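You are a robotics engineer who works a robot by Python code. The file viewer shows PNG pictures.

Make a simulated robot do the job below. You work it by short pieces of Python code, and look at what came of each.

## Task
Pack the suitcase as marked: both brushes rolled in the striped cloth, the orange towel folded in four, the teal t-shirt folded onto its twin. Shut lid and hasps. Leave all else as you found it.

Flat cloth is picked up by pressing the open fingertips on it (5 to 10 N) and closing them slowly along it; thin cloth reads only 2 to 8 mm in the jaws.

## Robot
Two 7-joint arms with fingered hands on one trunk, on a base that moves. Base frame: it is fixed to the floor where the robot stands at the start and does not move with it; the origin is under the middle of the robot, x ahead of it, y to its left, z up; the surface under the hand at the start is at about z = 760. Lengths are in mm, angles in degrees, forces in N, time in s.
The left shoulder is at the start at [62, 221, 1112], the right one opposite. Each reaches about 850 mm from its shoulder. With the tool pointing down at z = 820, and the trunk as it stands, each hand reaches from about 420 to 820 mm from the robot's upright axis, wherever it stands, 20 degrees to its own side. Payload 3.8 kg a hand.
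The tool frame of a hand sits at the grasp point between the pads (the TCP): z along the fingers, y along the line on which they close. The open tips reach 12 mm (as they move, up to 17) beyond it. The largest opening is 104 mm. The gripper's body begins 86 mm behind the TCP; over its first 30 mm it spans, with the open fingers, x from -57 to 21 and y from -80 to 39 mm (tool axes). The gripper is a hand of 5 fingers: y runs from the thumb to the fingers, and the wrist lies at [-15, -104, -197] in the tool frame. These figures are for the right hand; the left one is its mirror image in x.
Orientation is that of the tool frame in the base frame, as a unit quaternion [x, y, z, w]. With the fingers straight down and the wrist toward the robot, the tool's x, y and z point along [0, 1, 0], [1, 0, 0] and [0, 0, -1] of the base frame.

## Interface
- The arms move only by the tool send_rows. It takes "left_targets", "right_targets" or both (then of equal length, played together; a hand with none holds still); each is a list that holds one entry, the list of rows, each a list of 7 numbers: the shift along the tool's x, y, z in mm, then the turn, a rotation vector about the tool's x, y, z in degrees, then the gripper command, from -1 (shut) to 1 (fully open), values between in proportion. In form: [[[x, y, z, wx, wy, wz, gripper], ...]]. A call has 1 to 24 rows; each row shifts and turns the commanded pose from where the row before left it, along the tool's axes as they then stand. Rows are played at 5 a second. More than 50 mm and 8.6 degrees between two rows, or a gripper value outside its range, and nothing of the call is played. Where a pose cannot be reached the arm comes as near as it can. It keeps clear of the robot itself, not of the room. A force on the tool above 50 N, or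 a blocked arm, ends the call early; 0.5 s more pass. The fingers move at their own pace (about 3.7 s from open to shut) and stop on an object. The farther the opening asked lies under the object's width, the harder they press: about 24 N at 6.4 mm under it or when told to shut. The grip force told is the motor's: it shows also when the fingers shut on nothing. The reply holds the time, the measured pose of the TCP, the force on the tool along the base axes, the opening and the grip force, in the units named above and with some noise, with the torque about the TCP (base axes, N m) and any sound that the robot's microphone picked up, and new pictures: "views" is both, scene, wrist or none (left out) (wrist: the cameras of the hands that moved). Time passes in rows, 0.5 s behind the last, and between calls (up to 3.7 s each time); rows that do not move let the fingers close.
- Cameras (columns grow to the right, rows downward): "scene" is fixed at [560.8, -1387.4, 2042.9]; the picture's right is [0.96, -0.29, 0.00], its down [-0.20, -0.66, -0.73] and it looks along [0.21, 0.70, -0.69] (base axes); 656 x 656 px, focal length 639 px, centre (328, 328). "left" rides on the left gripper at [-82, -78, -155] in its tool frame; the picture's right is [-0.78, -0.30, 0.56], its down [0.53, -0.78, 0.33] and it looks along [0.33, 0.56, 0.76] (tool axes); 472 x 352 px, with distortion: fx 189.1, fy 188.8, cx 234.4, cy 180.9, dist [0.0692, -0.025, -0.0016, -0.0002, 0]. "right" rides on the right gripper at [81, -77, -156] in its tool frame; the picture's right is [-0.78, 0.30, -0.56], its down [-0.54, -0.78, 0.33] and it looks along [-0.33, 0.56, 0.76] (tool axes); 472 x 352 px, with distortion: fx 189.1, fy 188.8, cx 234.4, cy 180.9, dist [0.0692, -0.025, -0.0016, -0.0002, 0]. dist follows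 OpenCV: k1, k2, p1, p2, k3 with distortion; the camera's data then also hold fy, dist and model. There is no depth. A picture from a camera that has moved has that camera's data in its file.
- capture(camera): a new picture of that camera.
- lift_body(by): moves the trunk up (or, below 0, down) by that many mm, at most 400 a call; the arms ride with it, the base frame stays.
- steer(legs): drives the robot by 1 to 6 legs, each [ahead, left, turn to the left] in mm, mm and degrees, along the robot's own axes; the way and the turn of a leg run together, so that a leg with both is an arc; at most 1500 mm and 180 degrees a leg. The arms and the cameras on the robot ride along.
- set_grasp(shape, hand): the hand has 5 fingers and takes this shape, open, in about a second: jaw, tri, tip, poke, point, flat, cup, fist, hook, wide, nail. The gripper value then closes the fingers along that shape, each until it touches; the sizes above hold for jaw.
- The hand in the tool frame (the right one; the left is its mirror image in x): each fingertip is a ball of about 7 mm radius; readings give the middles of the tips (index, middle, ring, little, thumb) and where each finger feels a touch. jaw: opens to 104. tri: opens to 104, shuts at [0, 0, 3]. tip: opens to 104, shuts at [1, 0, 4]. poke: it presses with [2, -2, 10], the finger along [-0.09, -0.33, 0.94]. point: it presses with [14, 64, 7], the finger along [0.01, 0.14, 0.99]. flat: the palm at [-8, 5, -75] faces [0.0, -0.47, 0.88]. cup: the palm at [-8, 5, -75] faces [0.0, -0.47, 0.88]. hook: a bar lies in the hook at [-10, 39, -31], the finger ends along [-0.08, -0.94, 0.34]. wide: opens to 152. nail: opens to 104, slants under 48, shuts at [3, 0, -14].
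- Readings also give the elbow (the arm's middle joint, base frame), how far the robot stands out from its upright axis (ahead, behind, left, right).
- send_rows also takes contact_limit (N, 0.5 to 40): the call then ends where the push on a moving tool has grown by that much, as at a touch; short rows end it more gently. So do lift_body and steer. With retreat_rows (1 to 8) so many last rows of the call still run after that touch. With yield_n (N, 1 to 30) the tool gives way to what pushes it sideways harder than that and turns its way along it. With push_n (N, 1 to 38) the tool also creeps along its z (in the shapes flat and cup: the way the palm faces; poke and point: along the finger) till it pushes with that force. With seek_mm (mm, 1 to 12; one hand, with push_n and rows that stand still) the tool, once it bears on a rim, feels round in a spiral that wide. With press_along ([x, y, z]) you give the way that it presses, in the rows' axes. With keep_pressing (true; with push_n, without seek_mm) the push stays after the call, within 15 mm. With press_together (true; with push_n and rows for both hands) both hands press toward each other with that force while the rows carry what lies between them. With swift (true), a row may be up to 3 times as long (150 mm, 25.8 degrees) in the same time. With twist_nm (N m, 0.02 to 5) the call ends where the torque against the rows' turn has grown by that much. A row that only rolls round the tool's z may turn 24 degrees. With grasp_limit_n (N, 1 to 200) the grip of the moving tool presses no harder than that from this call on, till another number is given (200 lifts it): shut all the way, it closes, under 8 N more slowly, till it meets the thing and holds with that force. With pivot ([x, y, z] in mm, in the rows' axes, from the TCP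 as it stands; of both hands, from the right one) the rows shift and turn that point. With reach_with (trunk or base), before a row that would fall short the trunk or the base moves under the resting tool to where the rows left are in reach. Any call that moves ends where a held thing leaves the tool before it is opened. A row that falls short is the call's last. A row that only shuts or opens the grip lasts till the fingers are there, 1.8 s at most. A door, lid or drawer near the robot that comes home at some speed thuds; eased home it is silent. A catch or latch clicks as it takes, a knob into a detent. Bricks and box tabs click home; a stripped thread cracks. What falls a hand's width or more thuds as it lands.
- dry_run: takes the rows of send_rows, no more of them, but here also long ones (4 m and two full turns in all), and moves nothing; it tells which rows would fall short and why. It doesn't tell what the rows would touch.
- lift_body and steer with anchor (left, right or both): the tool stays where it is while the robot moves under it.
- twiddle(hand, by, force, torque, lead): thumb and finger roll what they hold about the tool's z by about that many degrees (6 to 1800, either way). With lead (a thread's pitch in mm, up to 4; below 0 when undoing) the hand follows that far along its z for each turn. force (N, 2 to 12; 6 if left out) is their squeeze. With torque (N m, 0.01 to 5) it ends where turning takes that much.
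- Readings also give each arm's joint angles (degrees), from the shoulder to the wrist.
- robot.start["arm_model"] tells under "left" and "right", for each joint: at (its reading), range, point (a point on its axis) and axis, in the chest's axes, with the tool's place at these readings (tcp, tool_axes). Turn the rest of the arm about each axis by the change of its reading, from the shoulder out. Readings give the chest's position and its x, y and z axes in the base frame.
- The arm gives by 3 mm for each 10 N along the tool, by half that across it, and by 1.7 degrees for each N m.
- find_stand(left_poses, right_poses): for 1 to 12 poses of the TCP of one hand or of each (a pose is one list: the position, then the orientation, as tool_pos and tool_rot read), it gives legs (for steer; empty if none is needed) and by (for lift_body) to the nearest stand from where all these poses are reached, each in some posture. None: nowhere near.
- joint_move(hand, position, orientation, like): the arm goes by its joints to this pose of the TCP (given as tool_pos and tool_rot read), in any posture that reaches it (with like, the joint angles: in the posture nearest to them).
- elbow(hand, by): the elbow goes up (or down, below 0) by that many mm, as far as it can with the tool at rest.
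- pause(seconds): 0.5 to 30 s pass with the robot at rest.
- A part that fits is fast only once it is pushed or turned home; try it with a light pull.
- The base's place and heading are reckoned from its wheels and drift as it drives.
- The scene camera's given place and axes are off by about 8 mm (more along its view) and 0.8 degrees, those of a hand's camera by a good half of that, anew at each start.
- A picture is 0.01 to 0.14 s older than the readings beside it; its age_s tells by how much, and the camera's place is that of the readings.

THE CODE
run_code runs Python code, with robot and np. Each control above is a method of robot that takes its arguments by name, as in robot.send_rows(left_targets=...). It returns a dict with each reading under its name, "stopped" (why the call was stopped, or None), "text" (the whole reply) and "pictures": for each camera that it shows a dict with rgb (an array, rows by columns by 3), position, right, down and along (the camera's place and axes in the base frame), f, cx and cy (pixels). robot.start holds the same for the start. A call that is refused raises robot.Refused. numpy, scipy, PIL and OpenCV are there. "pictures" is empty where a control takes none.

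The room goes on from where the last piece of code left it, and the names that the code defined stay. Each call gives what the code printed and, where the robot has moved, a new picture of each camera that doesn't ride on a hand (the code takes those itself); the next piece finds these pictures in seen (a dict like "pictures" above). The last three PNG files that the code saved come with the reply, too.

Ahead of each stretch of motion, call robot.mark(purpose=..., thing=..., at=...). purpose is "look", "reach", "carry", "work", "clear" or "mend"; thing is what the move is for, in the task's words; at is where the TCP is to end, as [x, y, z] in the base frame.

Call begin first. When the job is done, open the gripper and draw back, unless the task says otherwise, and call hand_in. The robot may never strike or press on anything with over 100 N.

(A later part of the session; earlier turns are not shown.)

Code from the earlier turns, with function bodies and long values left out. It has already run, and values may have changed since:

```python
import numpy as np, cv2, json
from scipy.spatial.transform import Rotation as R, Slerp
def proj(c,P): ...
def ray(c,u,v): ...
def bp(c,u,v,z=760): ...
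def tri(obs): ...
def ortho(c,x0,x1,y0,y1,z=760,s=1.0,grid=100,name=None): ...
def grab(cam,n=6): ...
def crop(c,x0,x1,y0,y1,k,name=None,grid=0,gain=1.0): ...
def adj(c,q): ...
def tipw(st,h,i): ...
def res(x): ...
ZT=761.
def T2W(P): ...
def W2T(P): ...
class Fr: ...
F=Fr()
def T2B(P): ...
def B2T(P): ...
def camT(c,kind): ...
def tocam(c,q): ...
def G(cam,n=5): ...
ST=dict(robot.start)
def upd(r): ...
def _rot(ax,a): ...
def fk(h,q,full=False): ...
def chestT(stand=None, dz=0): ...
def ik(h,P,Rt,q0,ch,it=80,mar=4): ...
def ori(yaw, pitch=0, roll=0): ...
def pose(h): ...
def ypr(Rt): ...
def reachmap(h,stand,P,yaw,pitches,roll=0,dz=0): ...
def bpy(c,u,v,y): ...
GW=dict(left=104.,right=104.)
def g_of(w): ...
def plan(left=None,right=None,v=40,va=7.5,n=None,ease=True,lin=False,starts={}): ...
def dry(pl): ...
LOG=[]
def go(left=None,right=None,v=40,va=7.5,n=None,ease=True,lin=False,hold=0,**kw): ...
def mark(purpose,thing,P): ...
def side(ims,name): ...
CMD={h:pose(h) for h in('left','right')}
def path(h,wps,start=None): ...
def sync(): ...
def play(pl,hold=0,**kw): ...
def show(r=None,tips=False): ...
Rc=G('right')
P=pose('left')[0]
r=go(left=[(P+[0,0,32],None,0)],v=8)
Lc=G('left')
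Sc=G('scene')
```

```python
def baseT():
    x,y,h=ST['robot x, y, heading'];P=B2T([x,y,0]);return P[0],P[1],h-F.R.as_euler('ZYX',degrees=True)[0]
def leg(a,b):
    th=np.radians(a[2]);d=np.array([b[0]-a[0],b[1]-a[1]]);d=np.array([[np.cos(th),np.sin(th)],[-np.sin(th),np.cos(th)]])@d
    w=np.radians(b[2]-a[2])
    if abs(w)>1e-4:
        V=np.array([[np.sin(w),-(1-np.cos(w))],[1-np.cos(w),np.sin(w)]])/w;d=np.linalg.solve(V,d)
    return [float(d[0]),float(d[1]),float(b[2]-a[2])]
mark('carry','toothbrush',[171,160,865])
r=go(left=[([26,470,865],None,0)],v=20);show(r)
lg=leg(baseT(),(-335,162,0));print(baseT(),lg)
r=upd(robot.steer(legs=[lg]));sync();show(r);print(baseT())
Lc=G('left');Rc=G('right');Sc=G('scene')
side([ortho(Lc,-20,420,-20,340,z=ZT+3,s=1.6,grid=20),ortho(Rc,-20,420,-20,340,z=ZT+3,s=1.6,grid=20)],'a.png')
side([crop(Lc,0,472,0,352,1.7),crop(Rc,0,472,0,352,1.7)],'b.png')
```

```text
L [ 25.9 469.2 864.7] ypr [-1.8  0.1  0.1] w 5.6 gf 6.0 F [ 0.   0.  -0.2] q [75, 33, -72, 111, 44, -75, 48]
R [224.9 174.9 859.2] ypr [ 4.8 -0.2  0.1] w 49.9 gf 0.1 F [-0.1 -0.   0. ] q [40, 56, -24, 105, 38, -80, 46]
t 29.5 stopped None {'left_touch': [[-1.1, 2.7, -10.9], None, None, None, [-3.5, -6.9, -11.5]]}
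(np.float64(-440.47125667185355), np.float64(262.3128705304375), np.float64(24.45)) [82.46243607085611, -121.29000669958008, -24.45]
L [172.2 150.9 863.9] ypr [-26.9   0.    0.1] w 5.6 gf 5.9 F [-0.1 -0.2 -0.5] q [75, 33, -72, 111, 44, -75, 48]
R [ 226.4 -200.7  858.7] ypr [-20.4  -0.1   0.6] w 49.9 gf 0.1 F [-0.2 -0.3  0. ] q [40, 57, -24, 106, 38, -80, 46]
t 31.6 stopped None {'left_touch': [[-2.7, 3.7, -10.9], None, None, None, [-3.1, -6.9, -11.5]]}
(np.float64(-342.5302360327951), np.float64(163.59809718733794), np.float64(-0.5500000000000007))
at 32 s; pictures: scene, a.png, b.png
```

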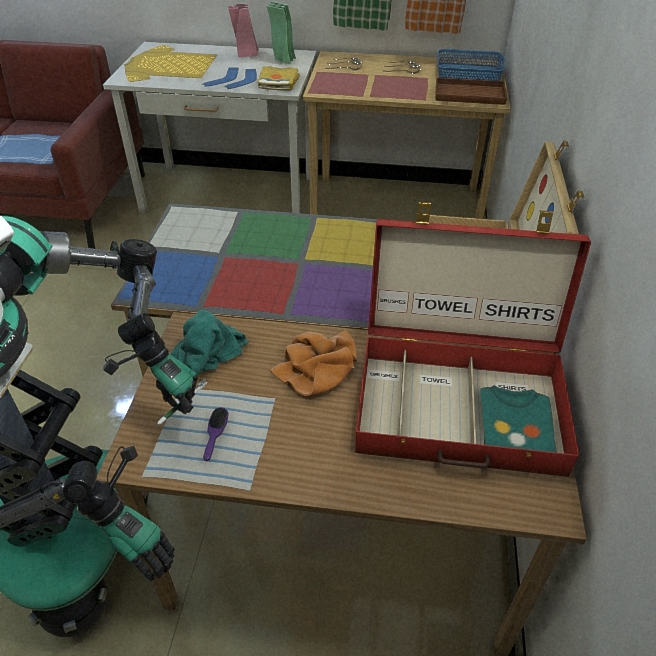

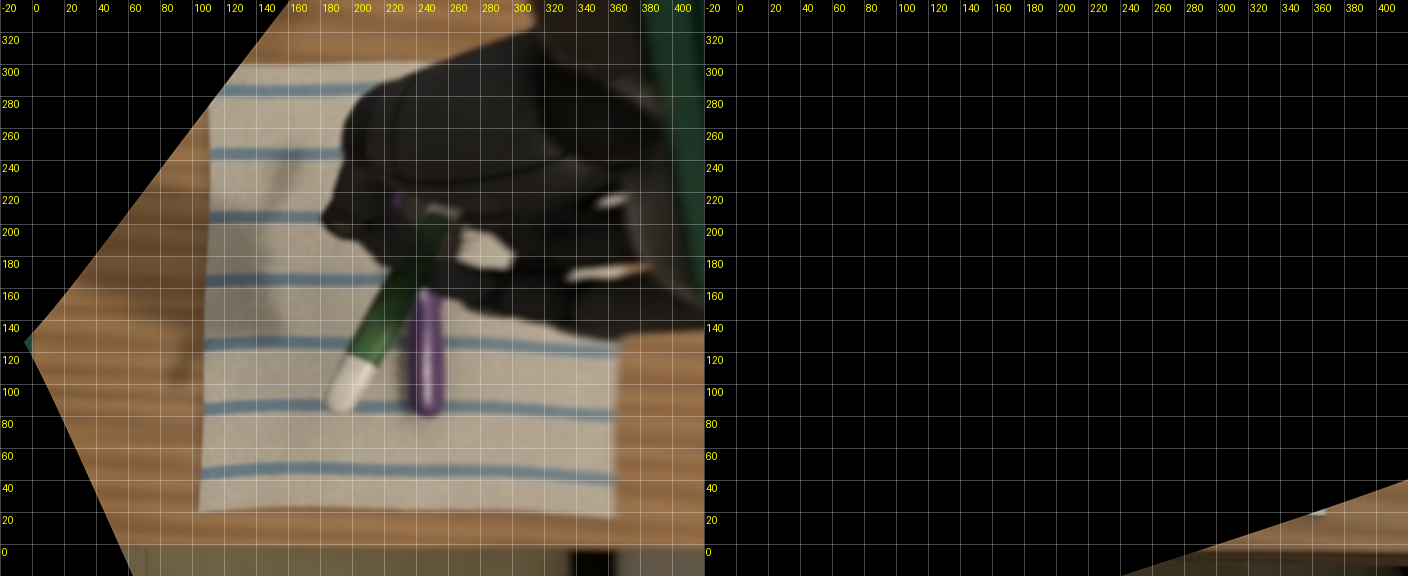

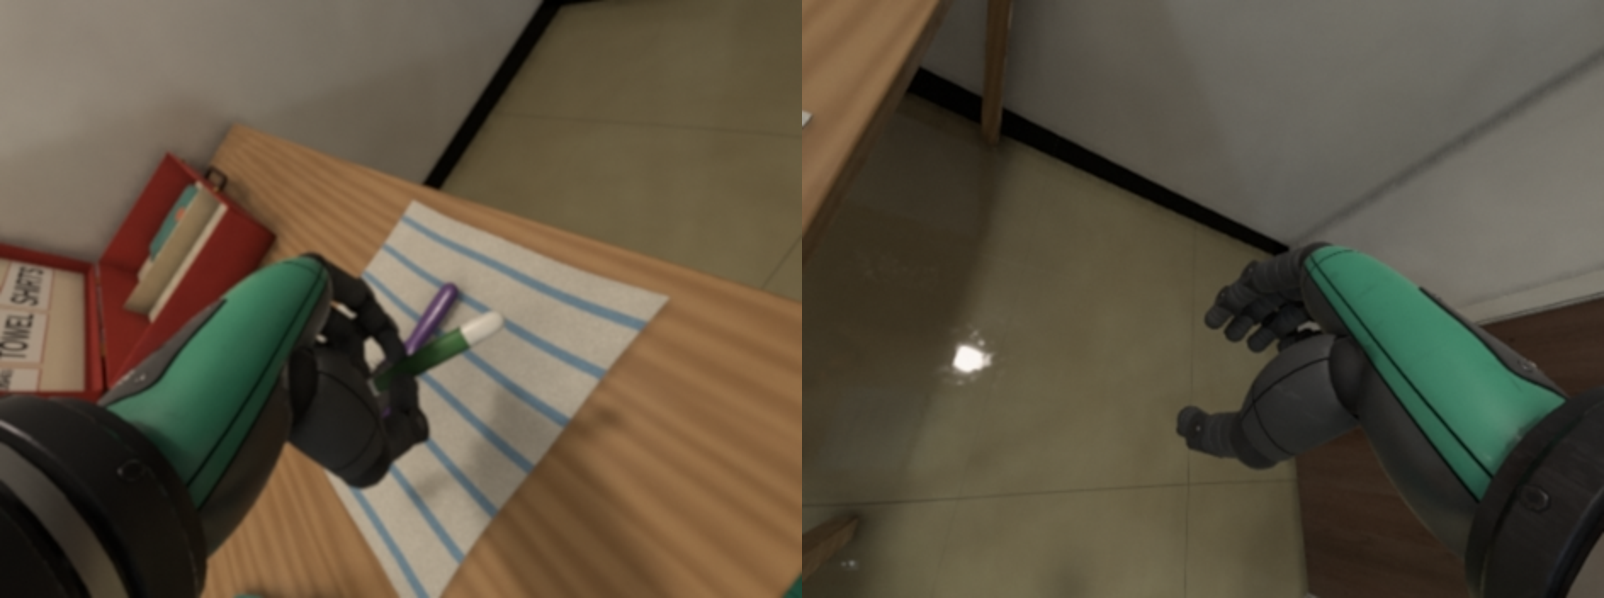

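```python
mark('carry','toothbrush',[271,146,763])
pl=plan(left=[([250,147,825],(-8,0),0),([271.5,146,782],(-2,0),0)],v=22);print(dry(pl))
r=play(pl);show(r)
r=go(left=[([271.5,146,760],(-2,0),0)],v=5,contact_limit=1.5);show(r,True)
Lc=G('left');Sc=G('scene')
side([ortho(Lc,180,340,50,270,z=ZT+9,s=3,grid=20),ortho(Sc,180,340,50,270,z=ZT+9,s=3,grid=20)],'a.png')
ortho(Rc,-800,1500,-1900,100,z=0,s=0.5,grid=200,name='b.png')
```

```text
every row is in reach
left fingertips at the last pose, as now bent (base frame): [[605.0, -407.0, 796.0], [601.0, -390.0, 841.0], [606.0, -375.0, 847.0], [610.0, -364.0, 852.0], [587.0, -396.0, 797.0]]
L [270.8 147.5 781.8] ypr [-2.4 -0.1  0.1] w 5.6 gf 5.7 F [-0.1  0.   0. ] q [72, 17, -75, 81, 30, -73, 63]
R [ 226.1 -199.4  859.5] ypr [-20.3  -0.1   0.4] w 49.9 gf 0.1 F [-0.3 -0.  -0.1] q [40, 57, -24, 106, 38, -80, 46]
t 33.7 stopped None {'left_touch': [[-1.7, 2.9, -11.3], None, None, None, [-3.1, -6.8, -12.8]]}
L [271.8 146.5 765.8] ypr [-1.8 -0.1  0.2] w 5.6 gf 6.0 F [-0.1 -0.3  0. ] q [71, 17, -75, 80, 29, -72, 64]
   tips [[-4.0, 7.6, -14.1], [9.8, -4.3, -58.4], [24.4, -5.2, -63.9], [36.9, -6.1, -69.6], [-1.9, -13.0, -14.5]]
R [ 226.3 -199.4  859.1] ypr [-20.3  -0.1   0.4] w 49.9 gf 0.0 F [-0.  -0.1 -0.1] q [40, 57, -24, 106, 38, -80, 46]
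   tips [[5.9, 31.7, 4.0], [-10.0, 31.6, 4.4], [-28.0, 32.4, -0.8], [-41.3, 34.4, -12.1], [0.3, -33.3, 3.6]]
t 35.4 stopped stopped in row 6 (left hand): the force on the tool changed by as much as was asked; the commanded pose now lies on the row's line, as far along as the tool got {'left_touch': [[-1.4, 3.5, -11.5], None, None, None, [-3.1, -8.1, -11.7]]}
at 36 s; pictures: scene, a.png, b.png
```

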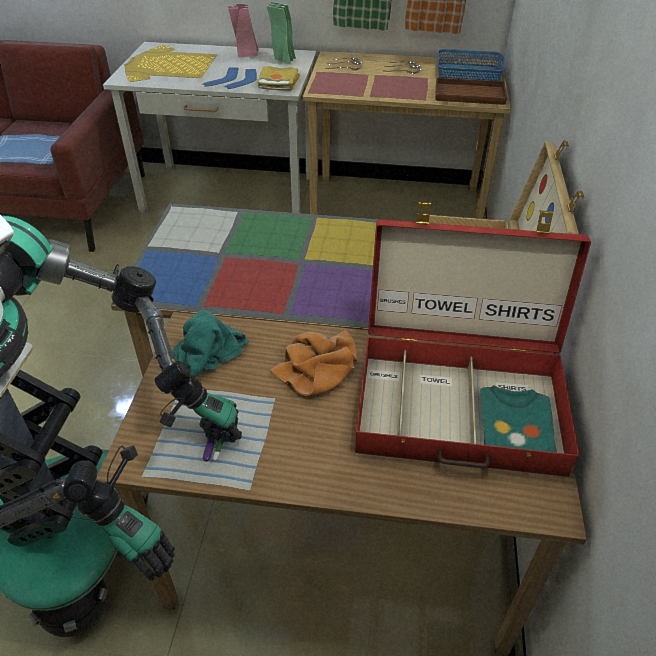

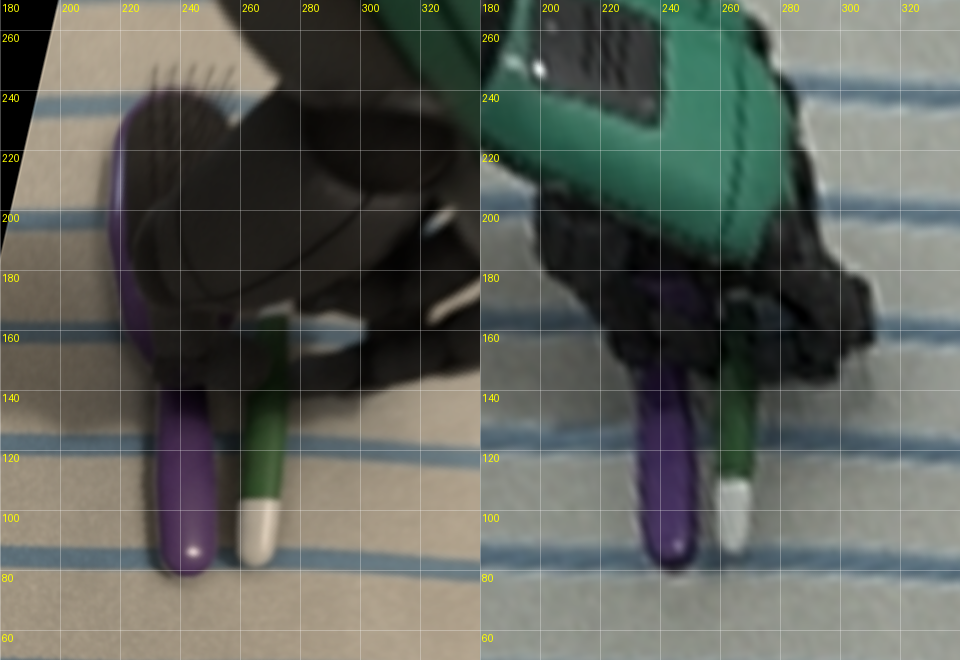

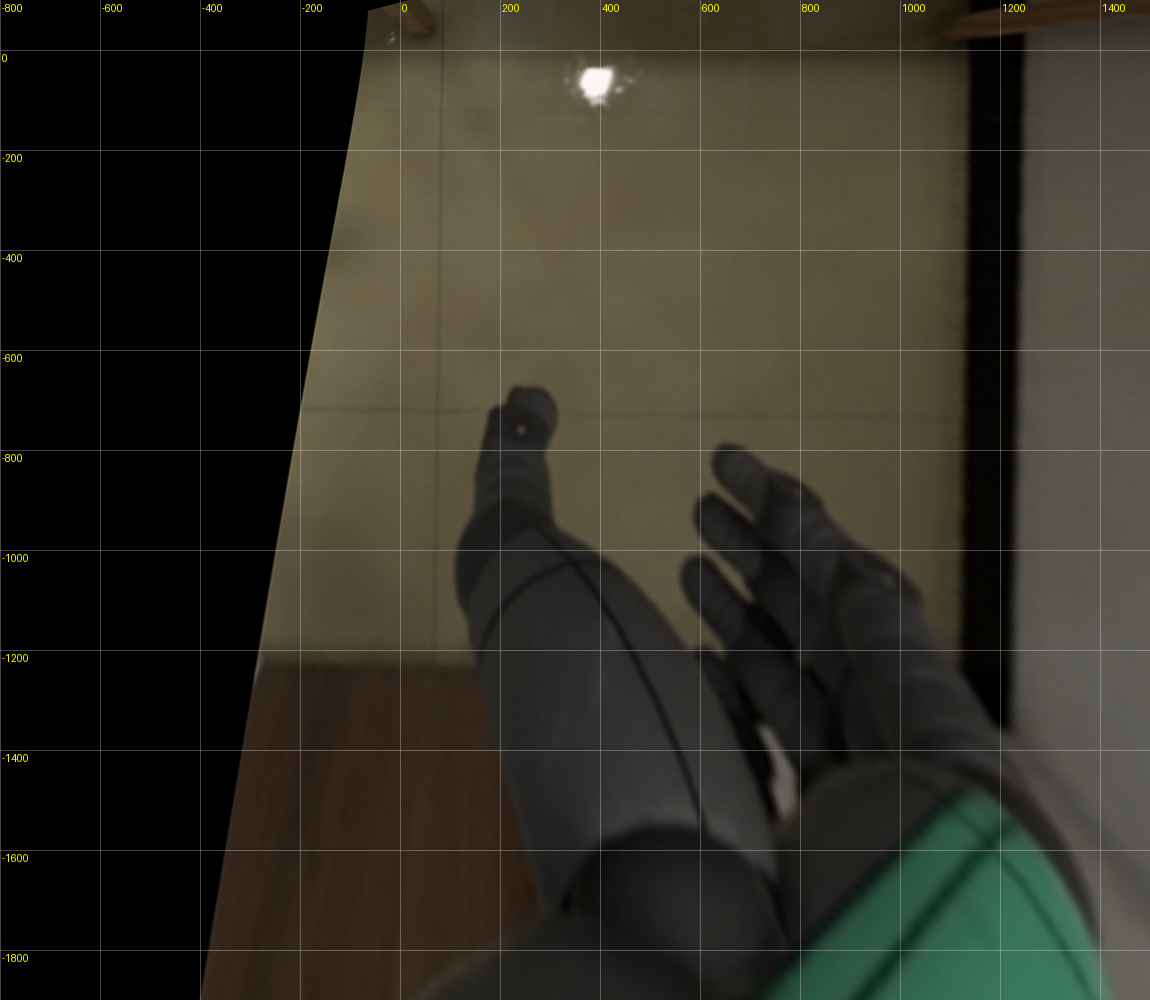

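```python
mark('clear','toothbrush',[300,200,830])
r=go(left=[([274,146.5,766.5],None,18)],n=3,grasp_limit_n=200)
r=go(left=[([275,147,790],None,20),([300,205,830],(-12,0),24)],v=22)
r=upd(robot.set_grasp(shape='jaw',hand='left'));GW['left']=104
mark('reach','striped cloth',[338,255,800])
pl=plan(left=[([330,250,820],(-18,0),60),([338,255,800],(-18,0),36)],right=[([320,0,835],(10,0),36),([338,65,800],(18,0),36)],v=30);print(dry(pl))
r=play(pl,hold=2);show(r,True)
Lc=G('left');Rc=G('right');Sc=G('scene')
side([ortho(Lc,180,420,0,330,z=ZT+4,s=2,grid=20),ortho(Rc,180,420,0,330,z=ZT+4,s=2,grid=20),ortho(Sc,180,420,0,330,z=ZT+4,s=2,grid=20)],'a.png')
side([crop(Lc,0,472,0,352,1.7),crop(Rc,0,472,0,352,1.7)],'b.png')
```

```text
every row is in reach
left fingertips at the last pose, as now bent (base frame): [[744.0, -372.0, 797.0], [753.0, -358.0, 795.0], [763.0, -342.0, 798.0], [771.0, -329.0, 815.0], [661.0, -290.0, 798.0]]
right fingertips at the last pose, as now bent (base frame): [[659.0, -498.0, 797.0], [657.0, -515.0, 797.0], [655.0, -532.0, 801.0], [656.0, -546.0, 813.0], [594.0, -497.0, 798.0]]
L [337.6 254.7 799.3] ypr [-18.2   0.2  -0.2] w 35.3 gf 0.1 F [-0.  -0.1  0.1] q [74, 28, -68, 72, 50, -57, 27]
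   tips [[-6.3, 25.1, 4.3], [11.1, 25.8, 3.8], [26.7, 25.4, 0.0], [42.9, 27.2, -11.7], [0.3, -25.5, 3.5]]
R [337.7  66.2 800.5] ypr [18.1 -0.1 -0.3] w 35.3 gf 0.1 F [-0.2  0.2  0.1] q [62, 18, -46, 70, 36, -66, 15]
   tips [[7.1, 25.3, 4.0], [-10.9, 25.0, 3.7], [-27.9, 26.6, 0.3], [-43.1, 28.4, -12.1], [-0.3, -26.9, 2.5]]
t 42.7 stopped None {'left_mean force': [-0.18, -0.13, 0.13], 'right_mean force': [0.11, 0.16, 0.02]}
at 43 s; pictures: scene, a.png, b.png
```

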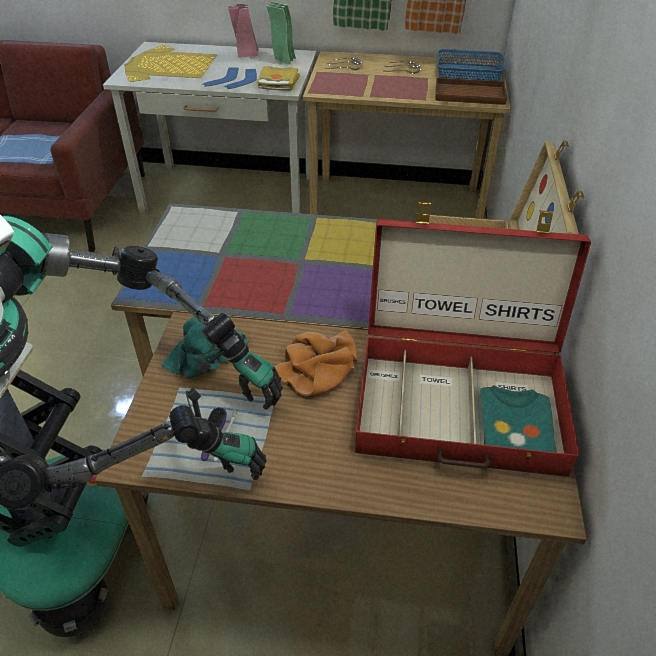

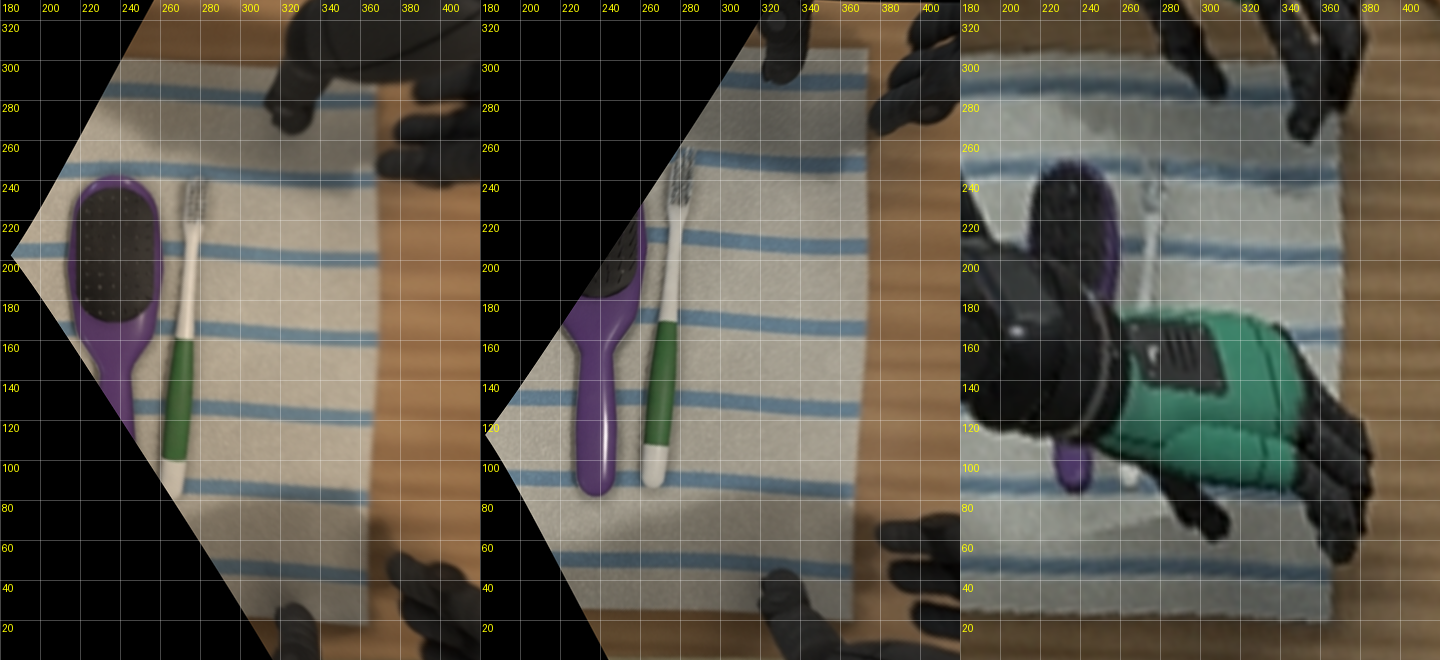

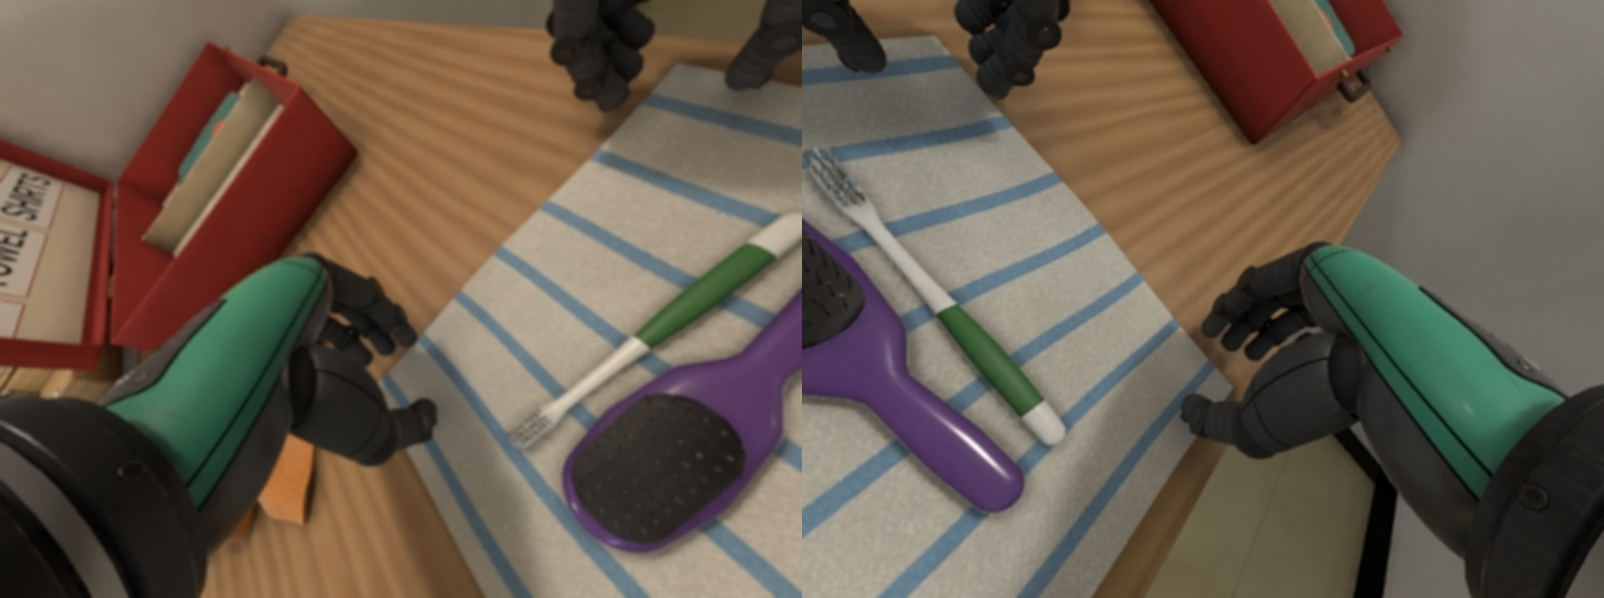

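```python
mark('reach','striped cloth',[336,255,776])
r=go(left=[([336,255,779],(-18,0),36)],right=[([334,65,779],(18,0),36)],v=11)
r=go(left=[(None,None,36)],right=[(None,None,36)],n=5,push_n=6);show(r)
r=go(left=[(None,None,0)],right=[(None,None,0)],n=8,ease=False,hold=3,push_n=6);show(r,True)
def wr(name='b.png',z=(130,350,110,300),k=3.6):
    global Lc,Rc
    Lc=G('left');Rc=G('right');side([crop(Lc,*z,k),crop(Rc,472-z[1],472-z[0],z[2],z[3],k)],name)
def wf(name='b.png'):
    global Lc,Rc
    Lc=G('left');Rc=G('right');side([crop(Lc,0,472,0,352,1.7),crop(Rc,0,472,0,352,1.7)],name)
wf()
```

```text
L [335.3 254.3 776.1] ypr [-18.2   0.4  -0.2] w 36.6 gf 0.1 F [ 0.2 -0.2  6.6] q [72, 28, -69, 71, 49, -54, 27]
R [333.7  66.4 776.7] ypr [18.1  0.4 -0.2] w 33.8 gf 0.1 F [-0.7 -0.6  6.4] q [60, 18, -46, 70, 35, -62, 15]
t 45.0 stopped None {'left_mean force': [0.45, 0.05, 4.23], 'left_touch': [None, None, None, None, [-3.4, -28.9, 11.8]], 'right_mean force': [-0.49, -0.34, 4.39]}
L [336.5 253.8 775.1] ypr [-18.2   0.6  -0.3] w 9.9 gf 16.3 F [-0.1 -0.4  0.4] q [72, 28, -69, 71, 48, -54, 27]
   tips [[-6.5, 7.8, 2.5], [10.8, 8.5, 1.3], [27.2, 8.3, 0.2], [42.9, 10.1, -13.0], [-1.0, -0.1, -1.2]]
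R [334.   67.3 775.1] ypr [18.3  0.3 -0.2] w 8.7 gf 23.6 F [0.2 0.8 2. ] q [60, 18, -46, 70, 35, -62, 15]
   tips [[5.4, 9.4, 2.4], [-10.1, 8.9, 1.7], [-27.9, 8.9, -0.2], [-43.1, 11.3, -12.5], [0.4, -0.2, -1.1]]
t 47.6 stopped stopped in row 6 (right hand): the held thing left the tool; the commanded pose is now the measured one {'left_mean force': [-0.2, -1.19, 5.67], 'right_mean force': [1.16, 0.92, 5.26]}
at 48 s; pictures: scene, b.png
```

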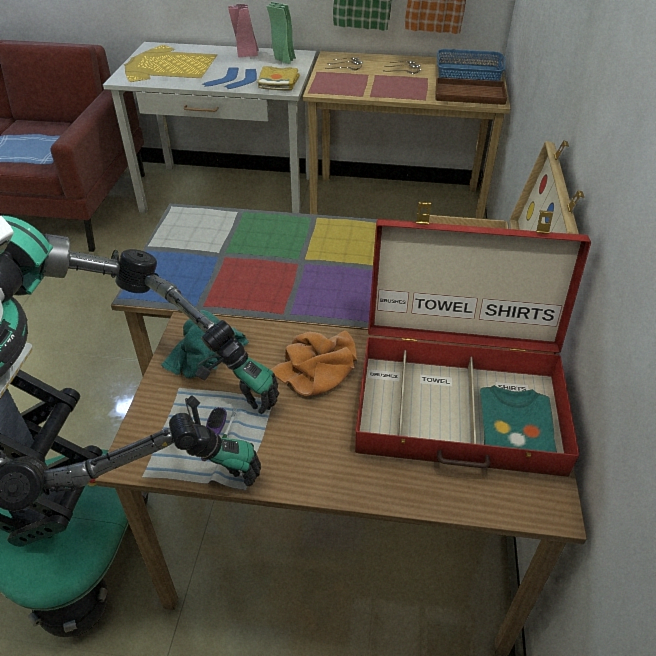

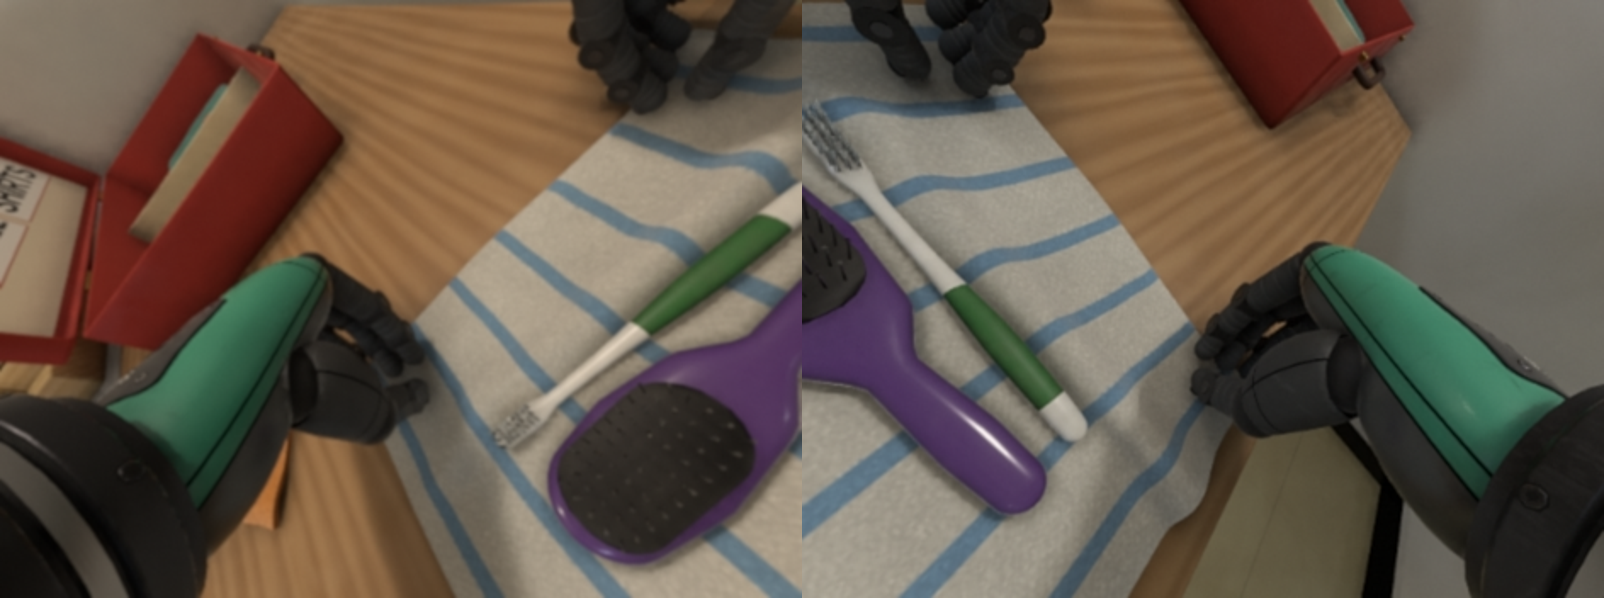

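```python
print(LOG[-1])
side([crop(Lc,300,472,0,130,4.6,gain=1.5),crop(Rc,0,172,0,130,4.6,gain=1.5)],'a.png')
wr('b.png',(170,330,150,300),5)
Sc=G('scene');crop(Sc,190,300,370,500,8,'c.png',gain=1.3)
```

```text
clock: 47.6
left_tool_pos: [703.4, -329.2, 775.1]
left_tool_rot: [0.916, 0.402, 0.0, 0.006]
left_contact_force: [-0.3, -0.3, 0.4]
left_mean force: [-0.2, -1.19, 5.67]
left_wrist_torque: [0.0, -0.01, 0.0]
left_width: 9.9
left_finger_force: 16.3
left_shape: jaw
left_fingertips: [[-6.5, 7.8, 2.5], [10.8, 8.5, 1.3], [27.2, 8.3, 0.2], [42.9, 10.1, -13.0], [-1.0, -0.1, -1.2]]
left_joint angles: [72.0, 27.7, -68.6, 71.1, 48.3, -53.8, 27.1]
left_elbow: [469.1, 38.1, 993.1]
right_tool_pos: [623.9, -498.0, 775.1]
right_tool_rot: [0.744, 0.668, 0.0, 0.003]
right_contact_force: [0.5, 0.6, 2.0]
right_mean force: [1.16, 0.92, 5.26]
right_wrist_torque: [0.01, -0.01, 0.0]
right_width: 8.7
right_finger_force: 23.6
right_shape: jaw
right_fingertips: [[5.4, 9.4, 2.4], [-10.1, 8.9, 1.7], [-27.9, 8.9, -0.2], [-43.1, 11.3, -12.5], [0.4, -0.2, -1.1]]
right_joint angles: [59.9, 18.4, -45.8, 69.9, 34.8, -62.4, 15.1]
right_elbow: [190.2, -522.1, 944.8]
left joints allow a turn about the tool's z of: [60.0, -90.0]
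right joints allow a turn about the tool's z of: [80.0, -50.0]
trunk travel left (down, up): [-194.0, 262.0]
robot x, y, heading: [47.8, -129.9, -25.0]
stands out: [730.0, 380.0, 410.0, 380.0]
chest position: [71.6, -141.9, 1119.8]
chest axes: [[0.8901, -0.4187, -0.1799], [0.4257, 0.9049, 0.0], [0.1628, -0.0766, 0.9837]]
stopped in row 6 (right hand): the held thing left the tool; the commanded pose is now the measured one
at 48 s; pictures: a.png, b.png, c.png
```

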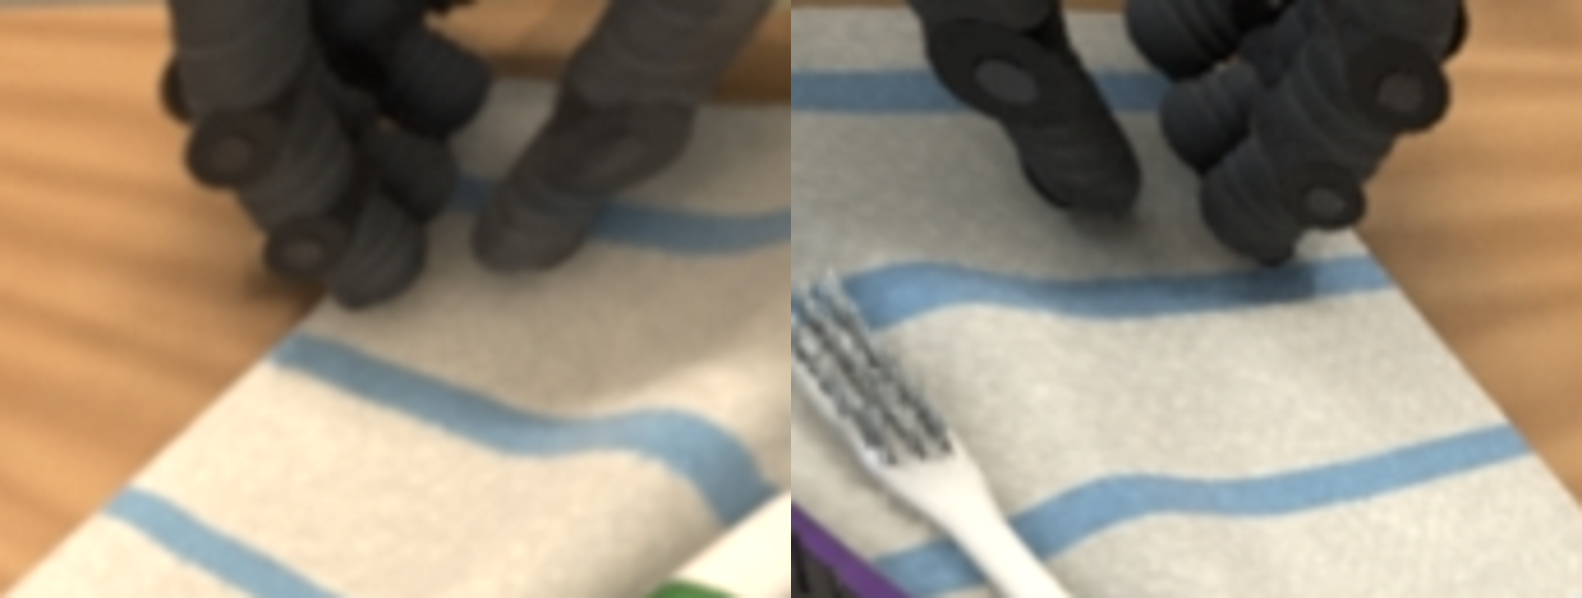

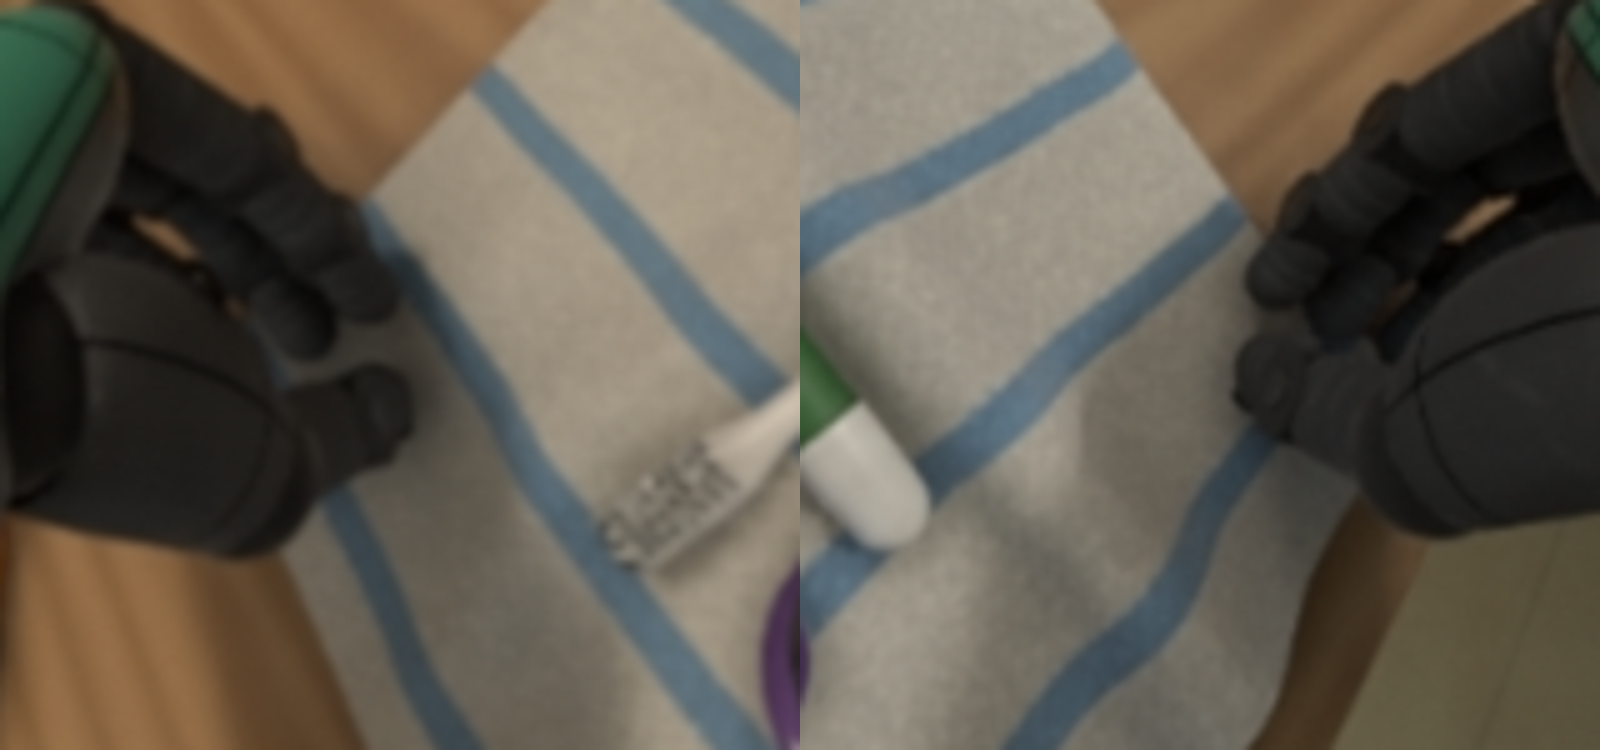

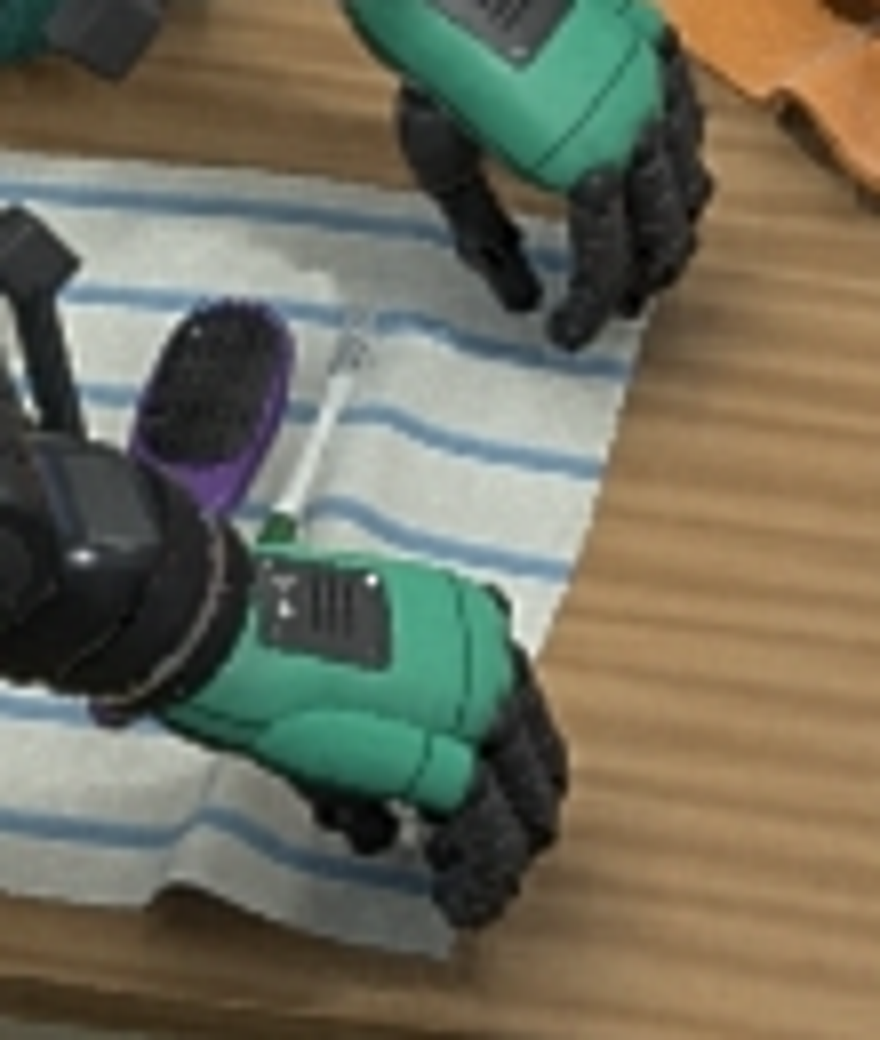

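```python
r=go(left=[(None,None,0)],right=[(None,None,0)],n=1,hold=2);show(r,True)
Lc=G('left');Rc=G('right')
side([crop(Lc,300,472,0,130,4.6,gain=1.5),crop(Rc,0,172,0,130,4.6,gain=1.5)],'a.png')
```

```text
L [336.  253.1 777.1] ypr [-18.3   0.7  -0.4] w 0.0 gf 24.1 F [-0.8 -0.7  2.8] q [72, 28, -69, 71, 48, -54, 27]
   tips [[-5.8, 5.7, 4.8], [9.0, 1.5, 3.6], [27.6, -0.4, 0.9], [42.8, 1.8, -12.5], [0.2, 2.1, 3.3]]
R [334.1  67.2 776.8] ypr [18.1  0.4 -0.2] w 0.0 gf 24.5 F [ 0.3 -0.3  4.6] q [60, 18, -46, 70, 35, -62, 15]
   tips [[7.6, 3.8, 4.6], [-10.2, -0.4, 4.1], [-28.0, -0.7, -0.2], [-43.5, 0.7, -11.8], [-1.2, 0.4, 3.4]]
t 53.7 stopped None {'left_mean force': [-0.86, -0.22, 2.8], 'right_mean force': [0.15, -0.21, 4.63]}
at 58 s; pictures: scene, a.png
```

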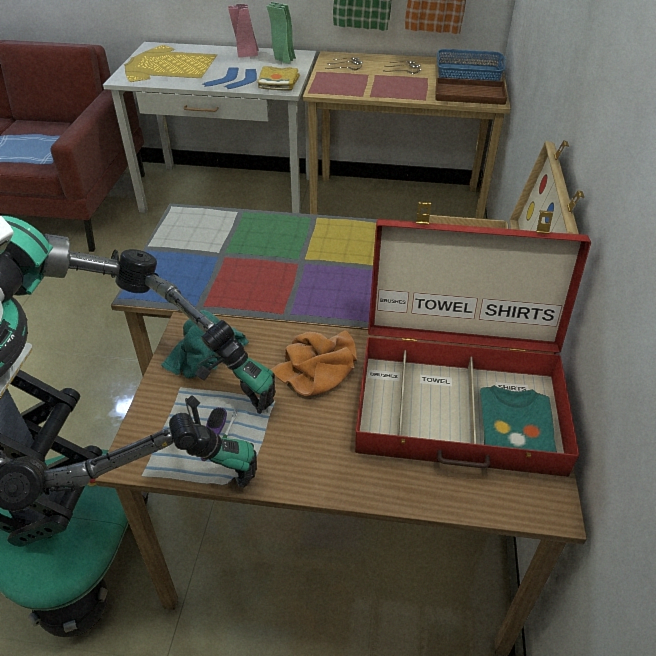

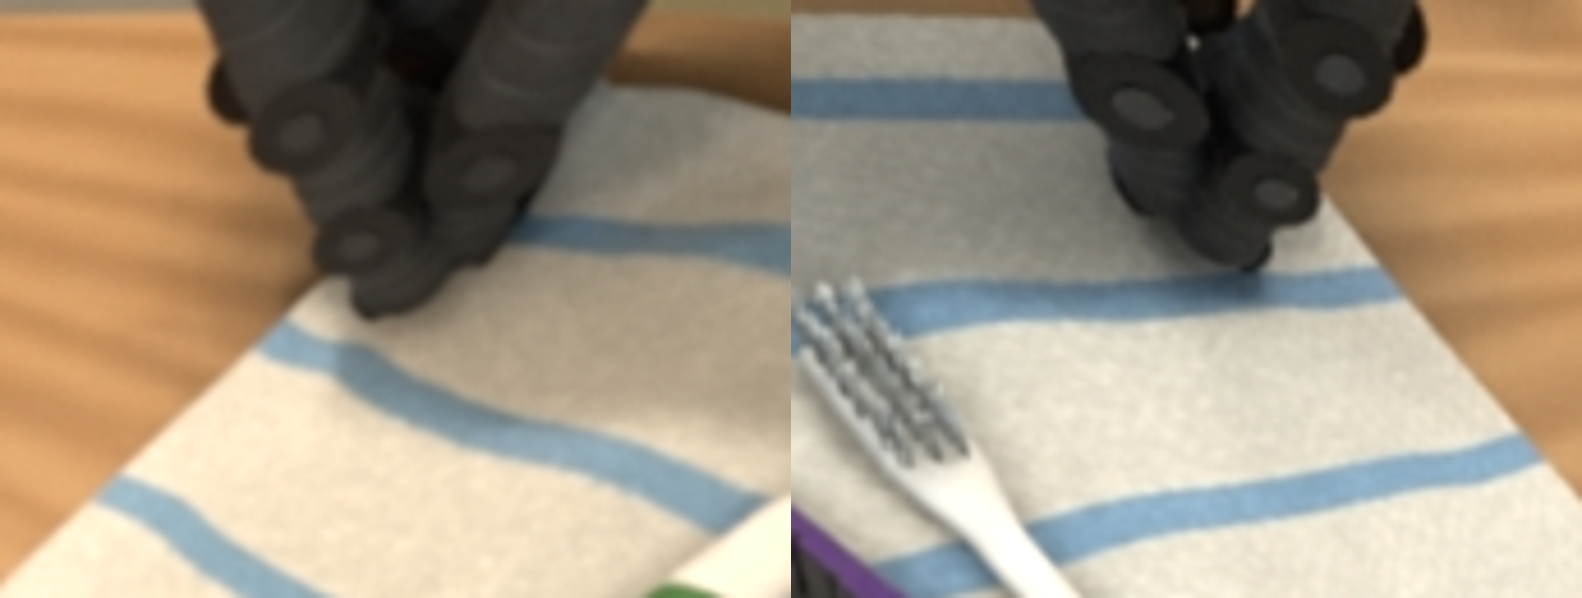

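```python
mark('mend','striped cloth',[334,255,792])
sync()
r=go(left=[([334,254,793],(-18,0),0)],right=[([332,67,793],(18,0),0)],v=8);show(r,True)
wf('b.png')
side([crop(Lc,300,472,0,130,4.6,gain=1.5),crop(Rc,0,172,0,130,4.6,gain=1.5)],'a.png')
```

```text
!! off by left [ 1.5  0.5 -2.1]
!! off by right [ 1.   0.3 -2.5]
L [335.5 254.5 790.9] ypr [-18.3  -0.2  -0.1] w 0.0 gf 3.4 F [-0.2 -0.1  0. ] q [73, 28, -68, 72, 49, -56, 27]
   tips [[-6.6, 4.1, 4.8], [12.6, 4.1, 4.3], [27.9, 2.8, 1.9], [42.7, 5.2, -12.6], [1.0, -5.5, 1.6]]
R [333.   67.3 790.5] ypr [18.1 -0.2 -0.1] w 0.0 gf 18.5 F [-0.  -0.2 -0.1] q [61, 19, -45, 71, 36, -65, 15]
   tips [[6.4, 4.8, 4.7], [-11.1, 2.0, 2.5], [-28.5, 3.1, 0.8], [-43.1, 4.0, -11.9], [-0.1, -4.1, 3.8]]
t 60.0 stopped None {}
at 61 s; pictures: scene, b.png, a.png
```

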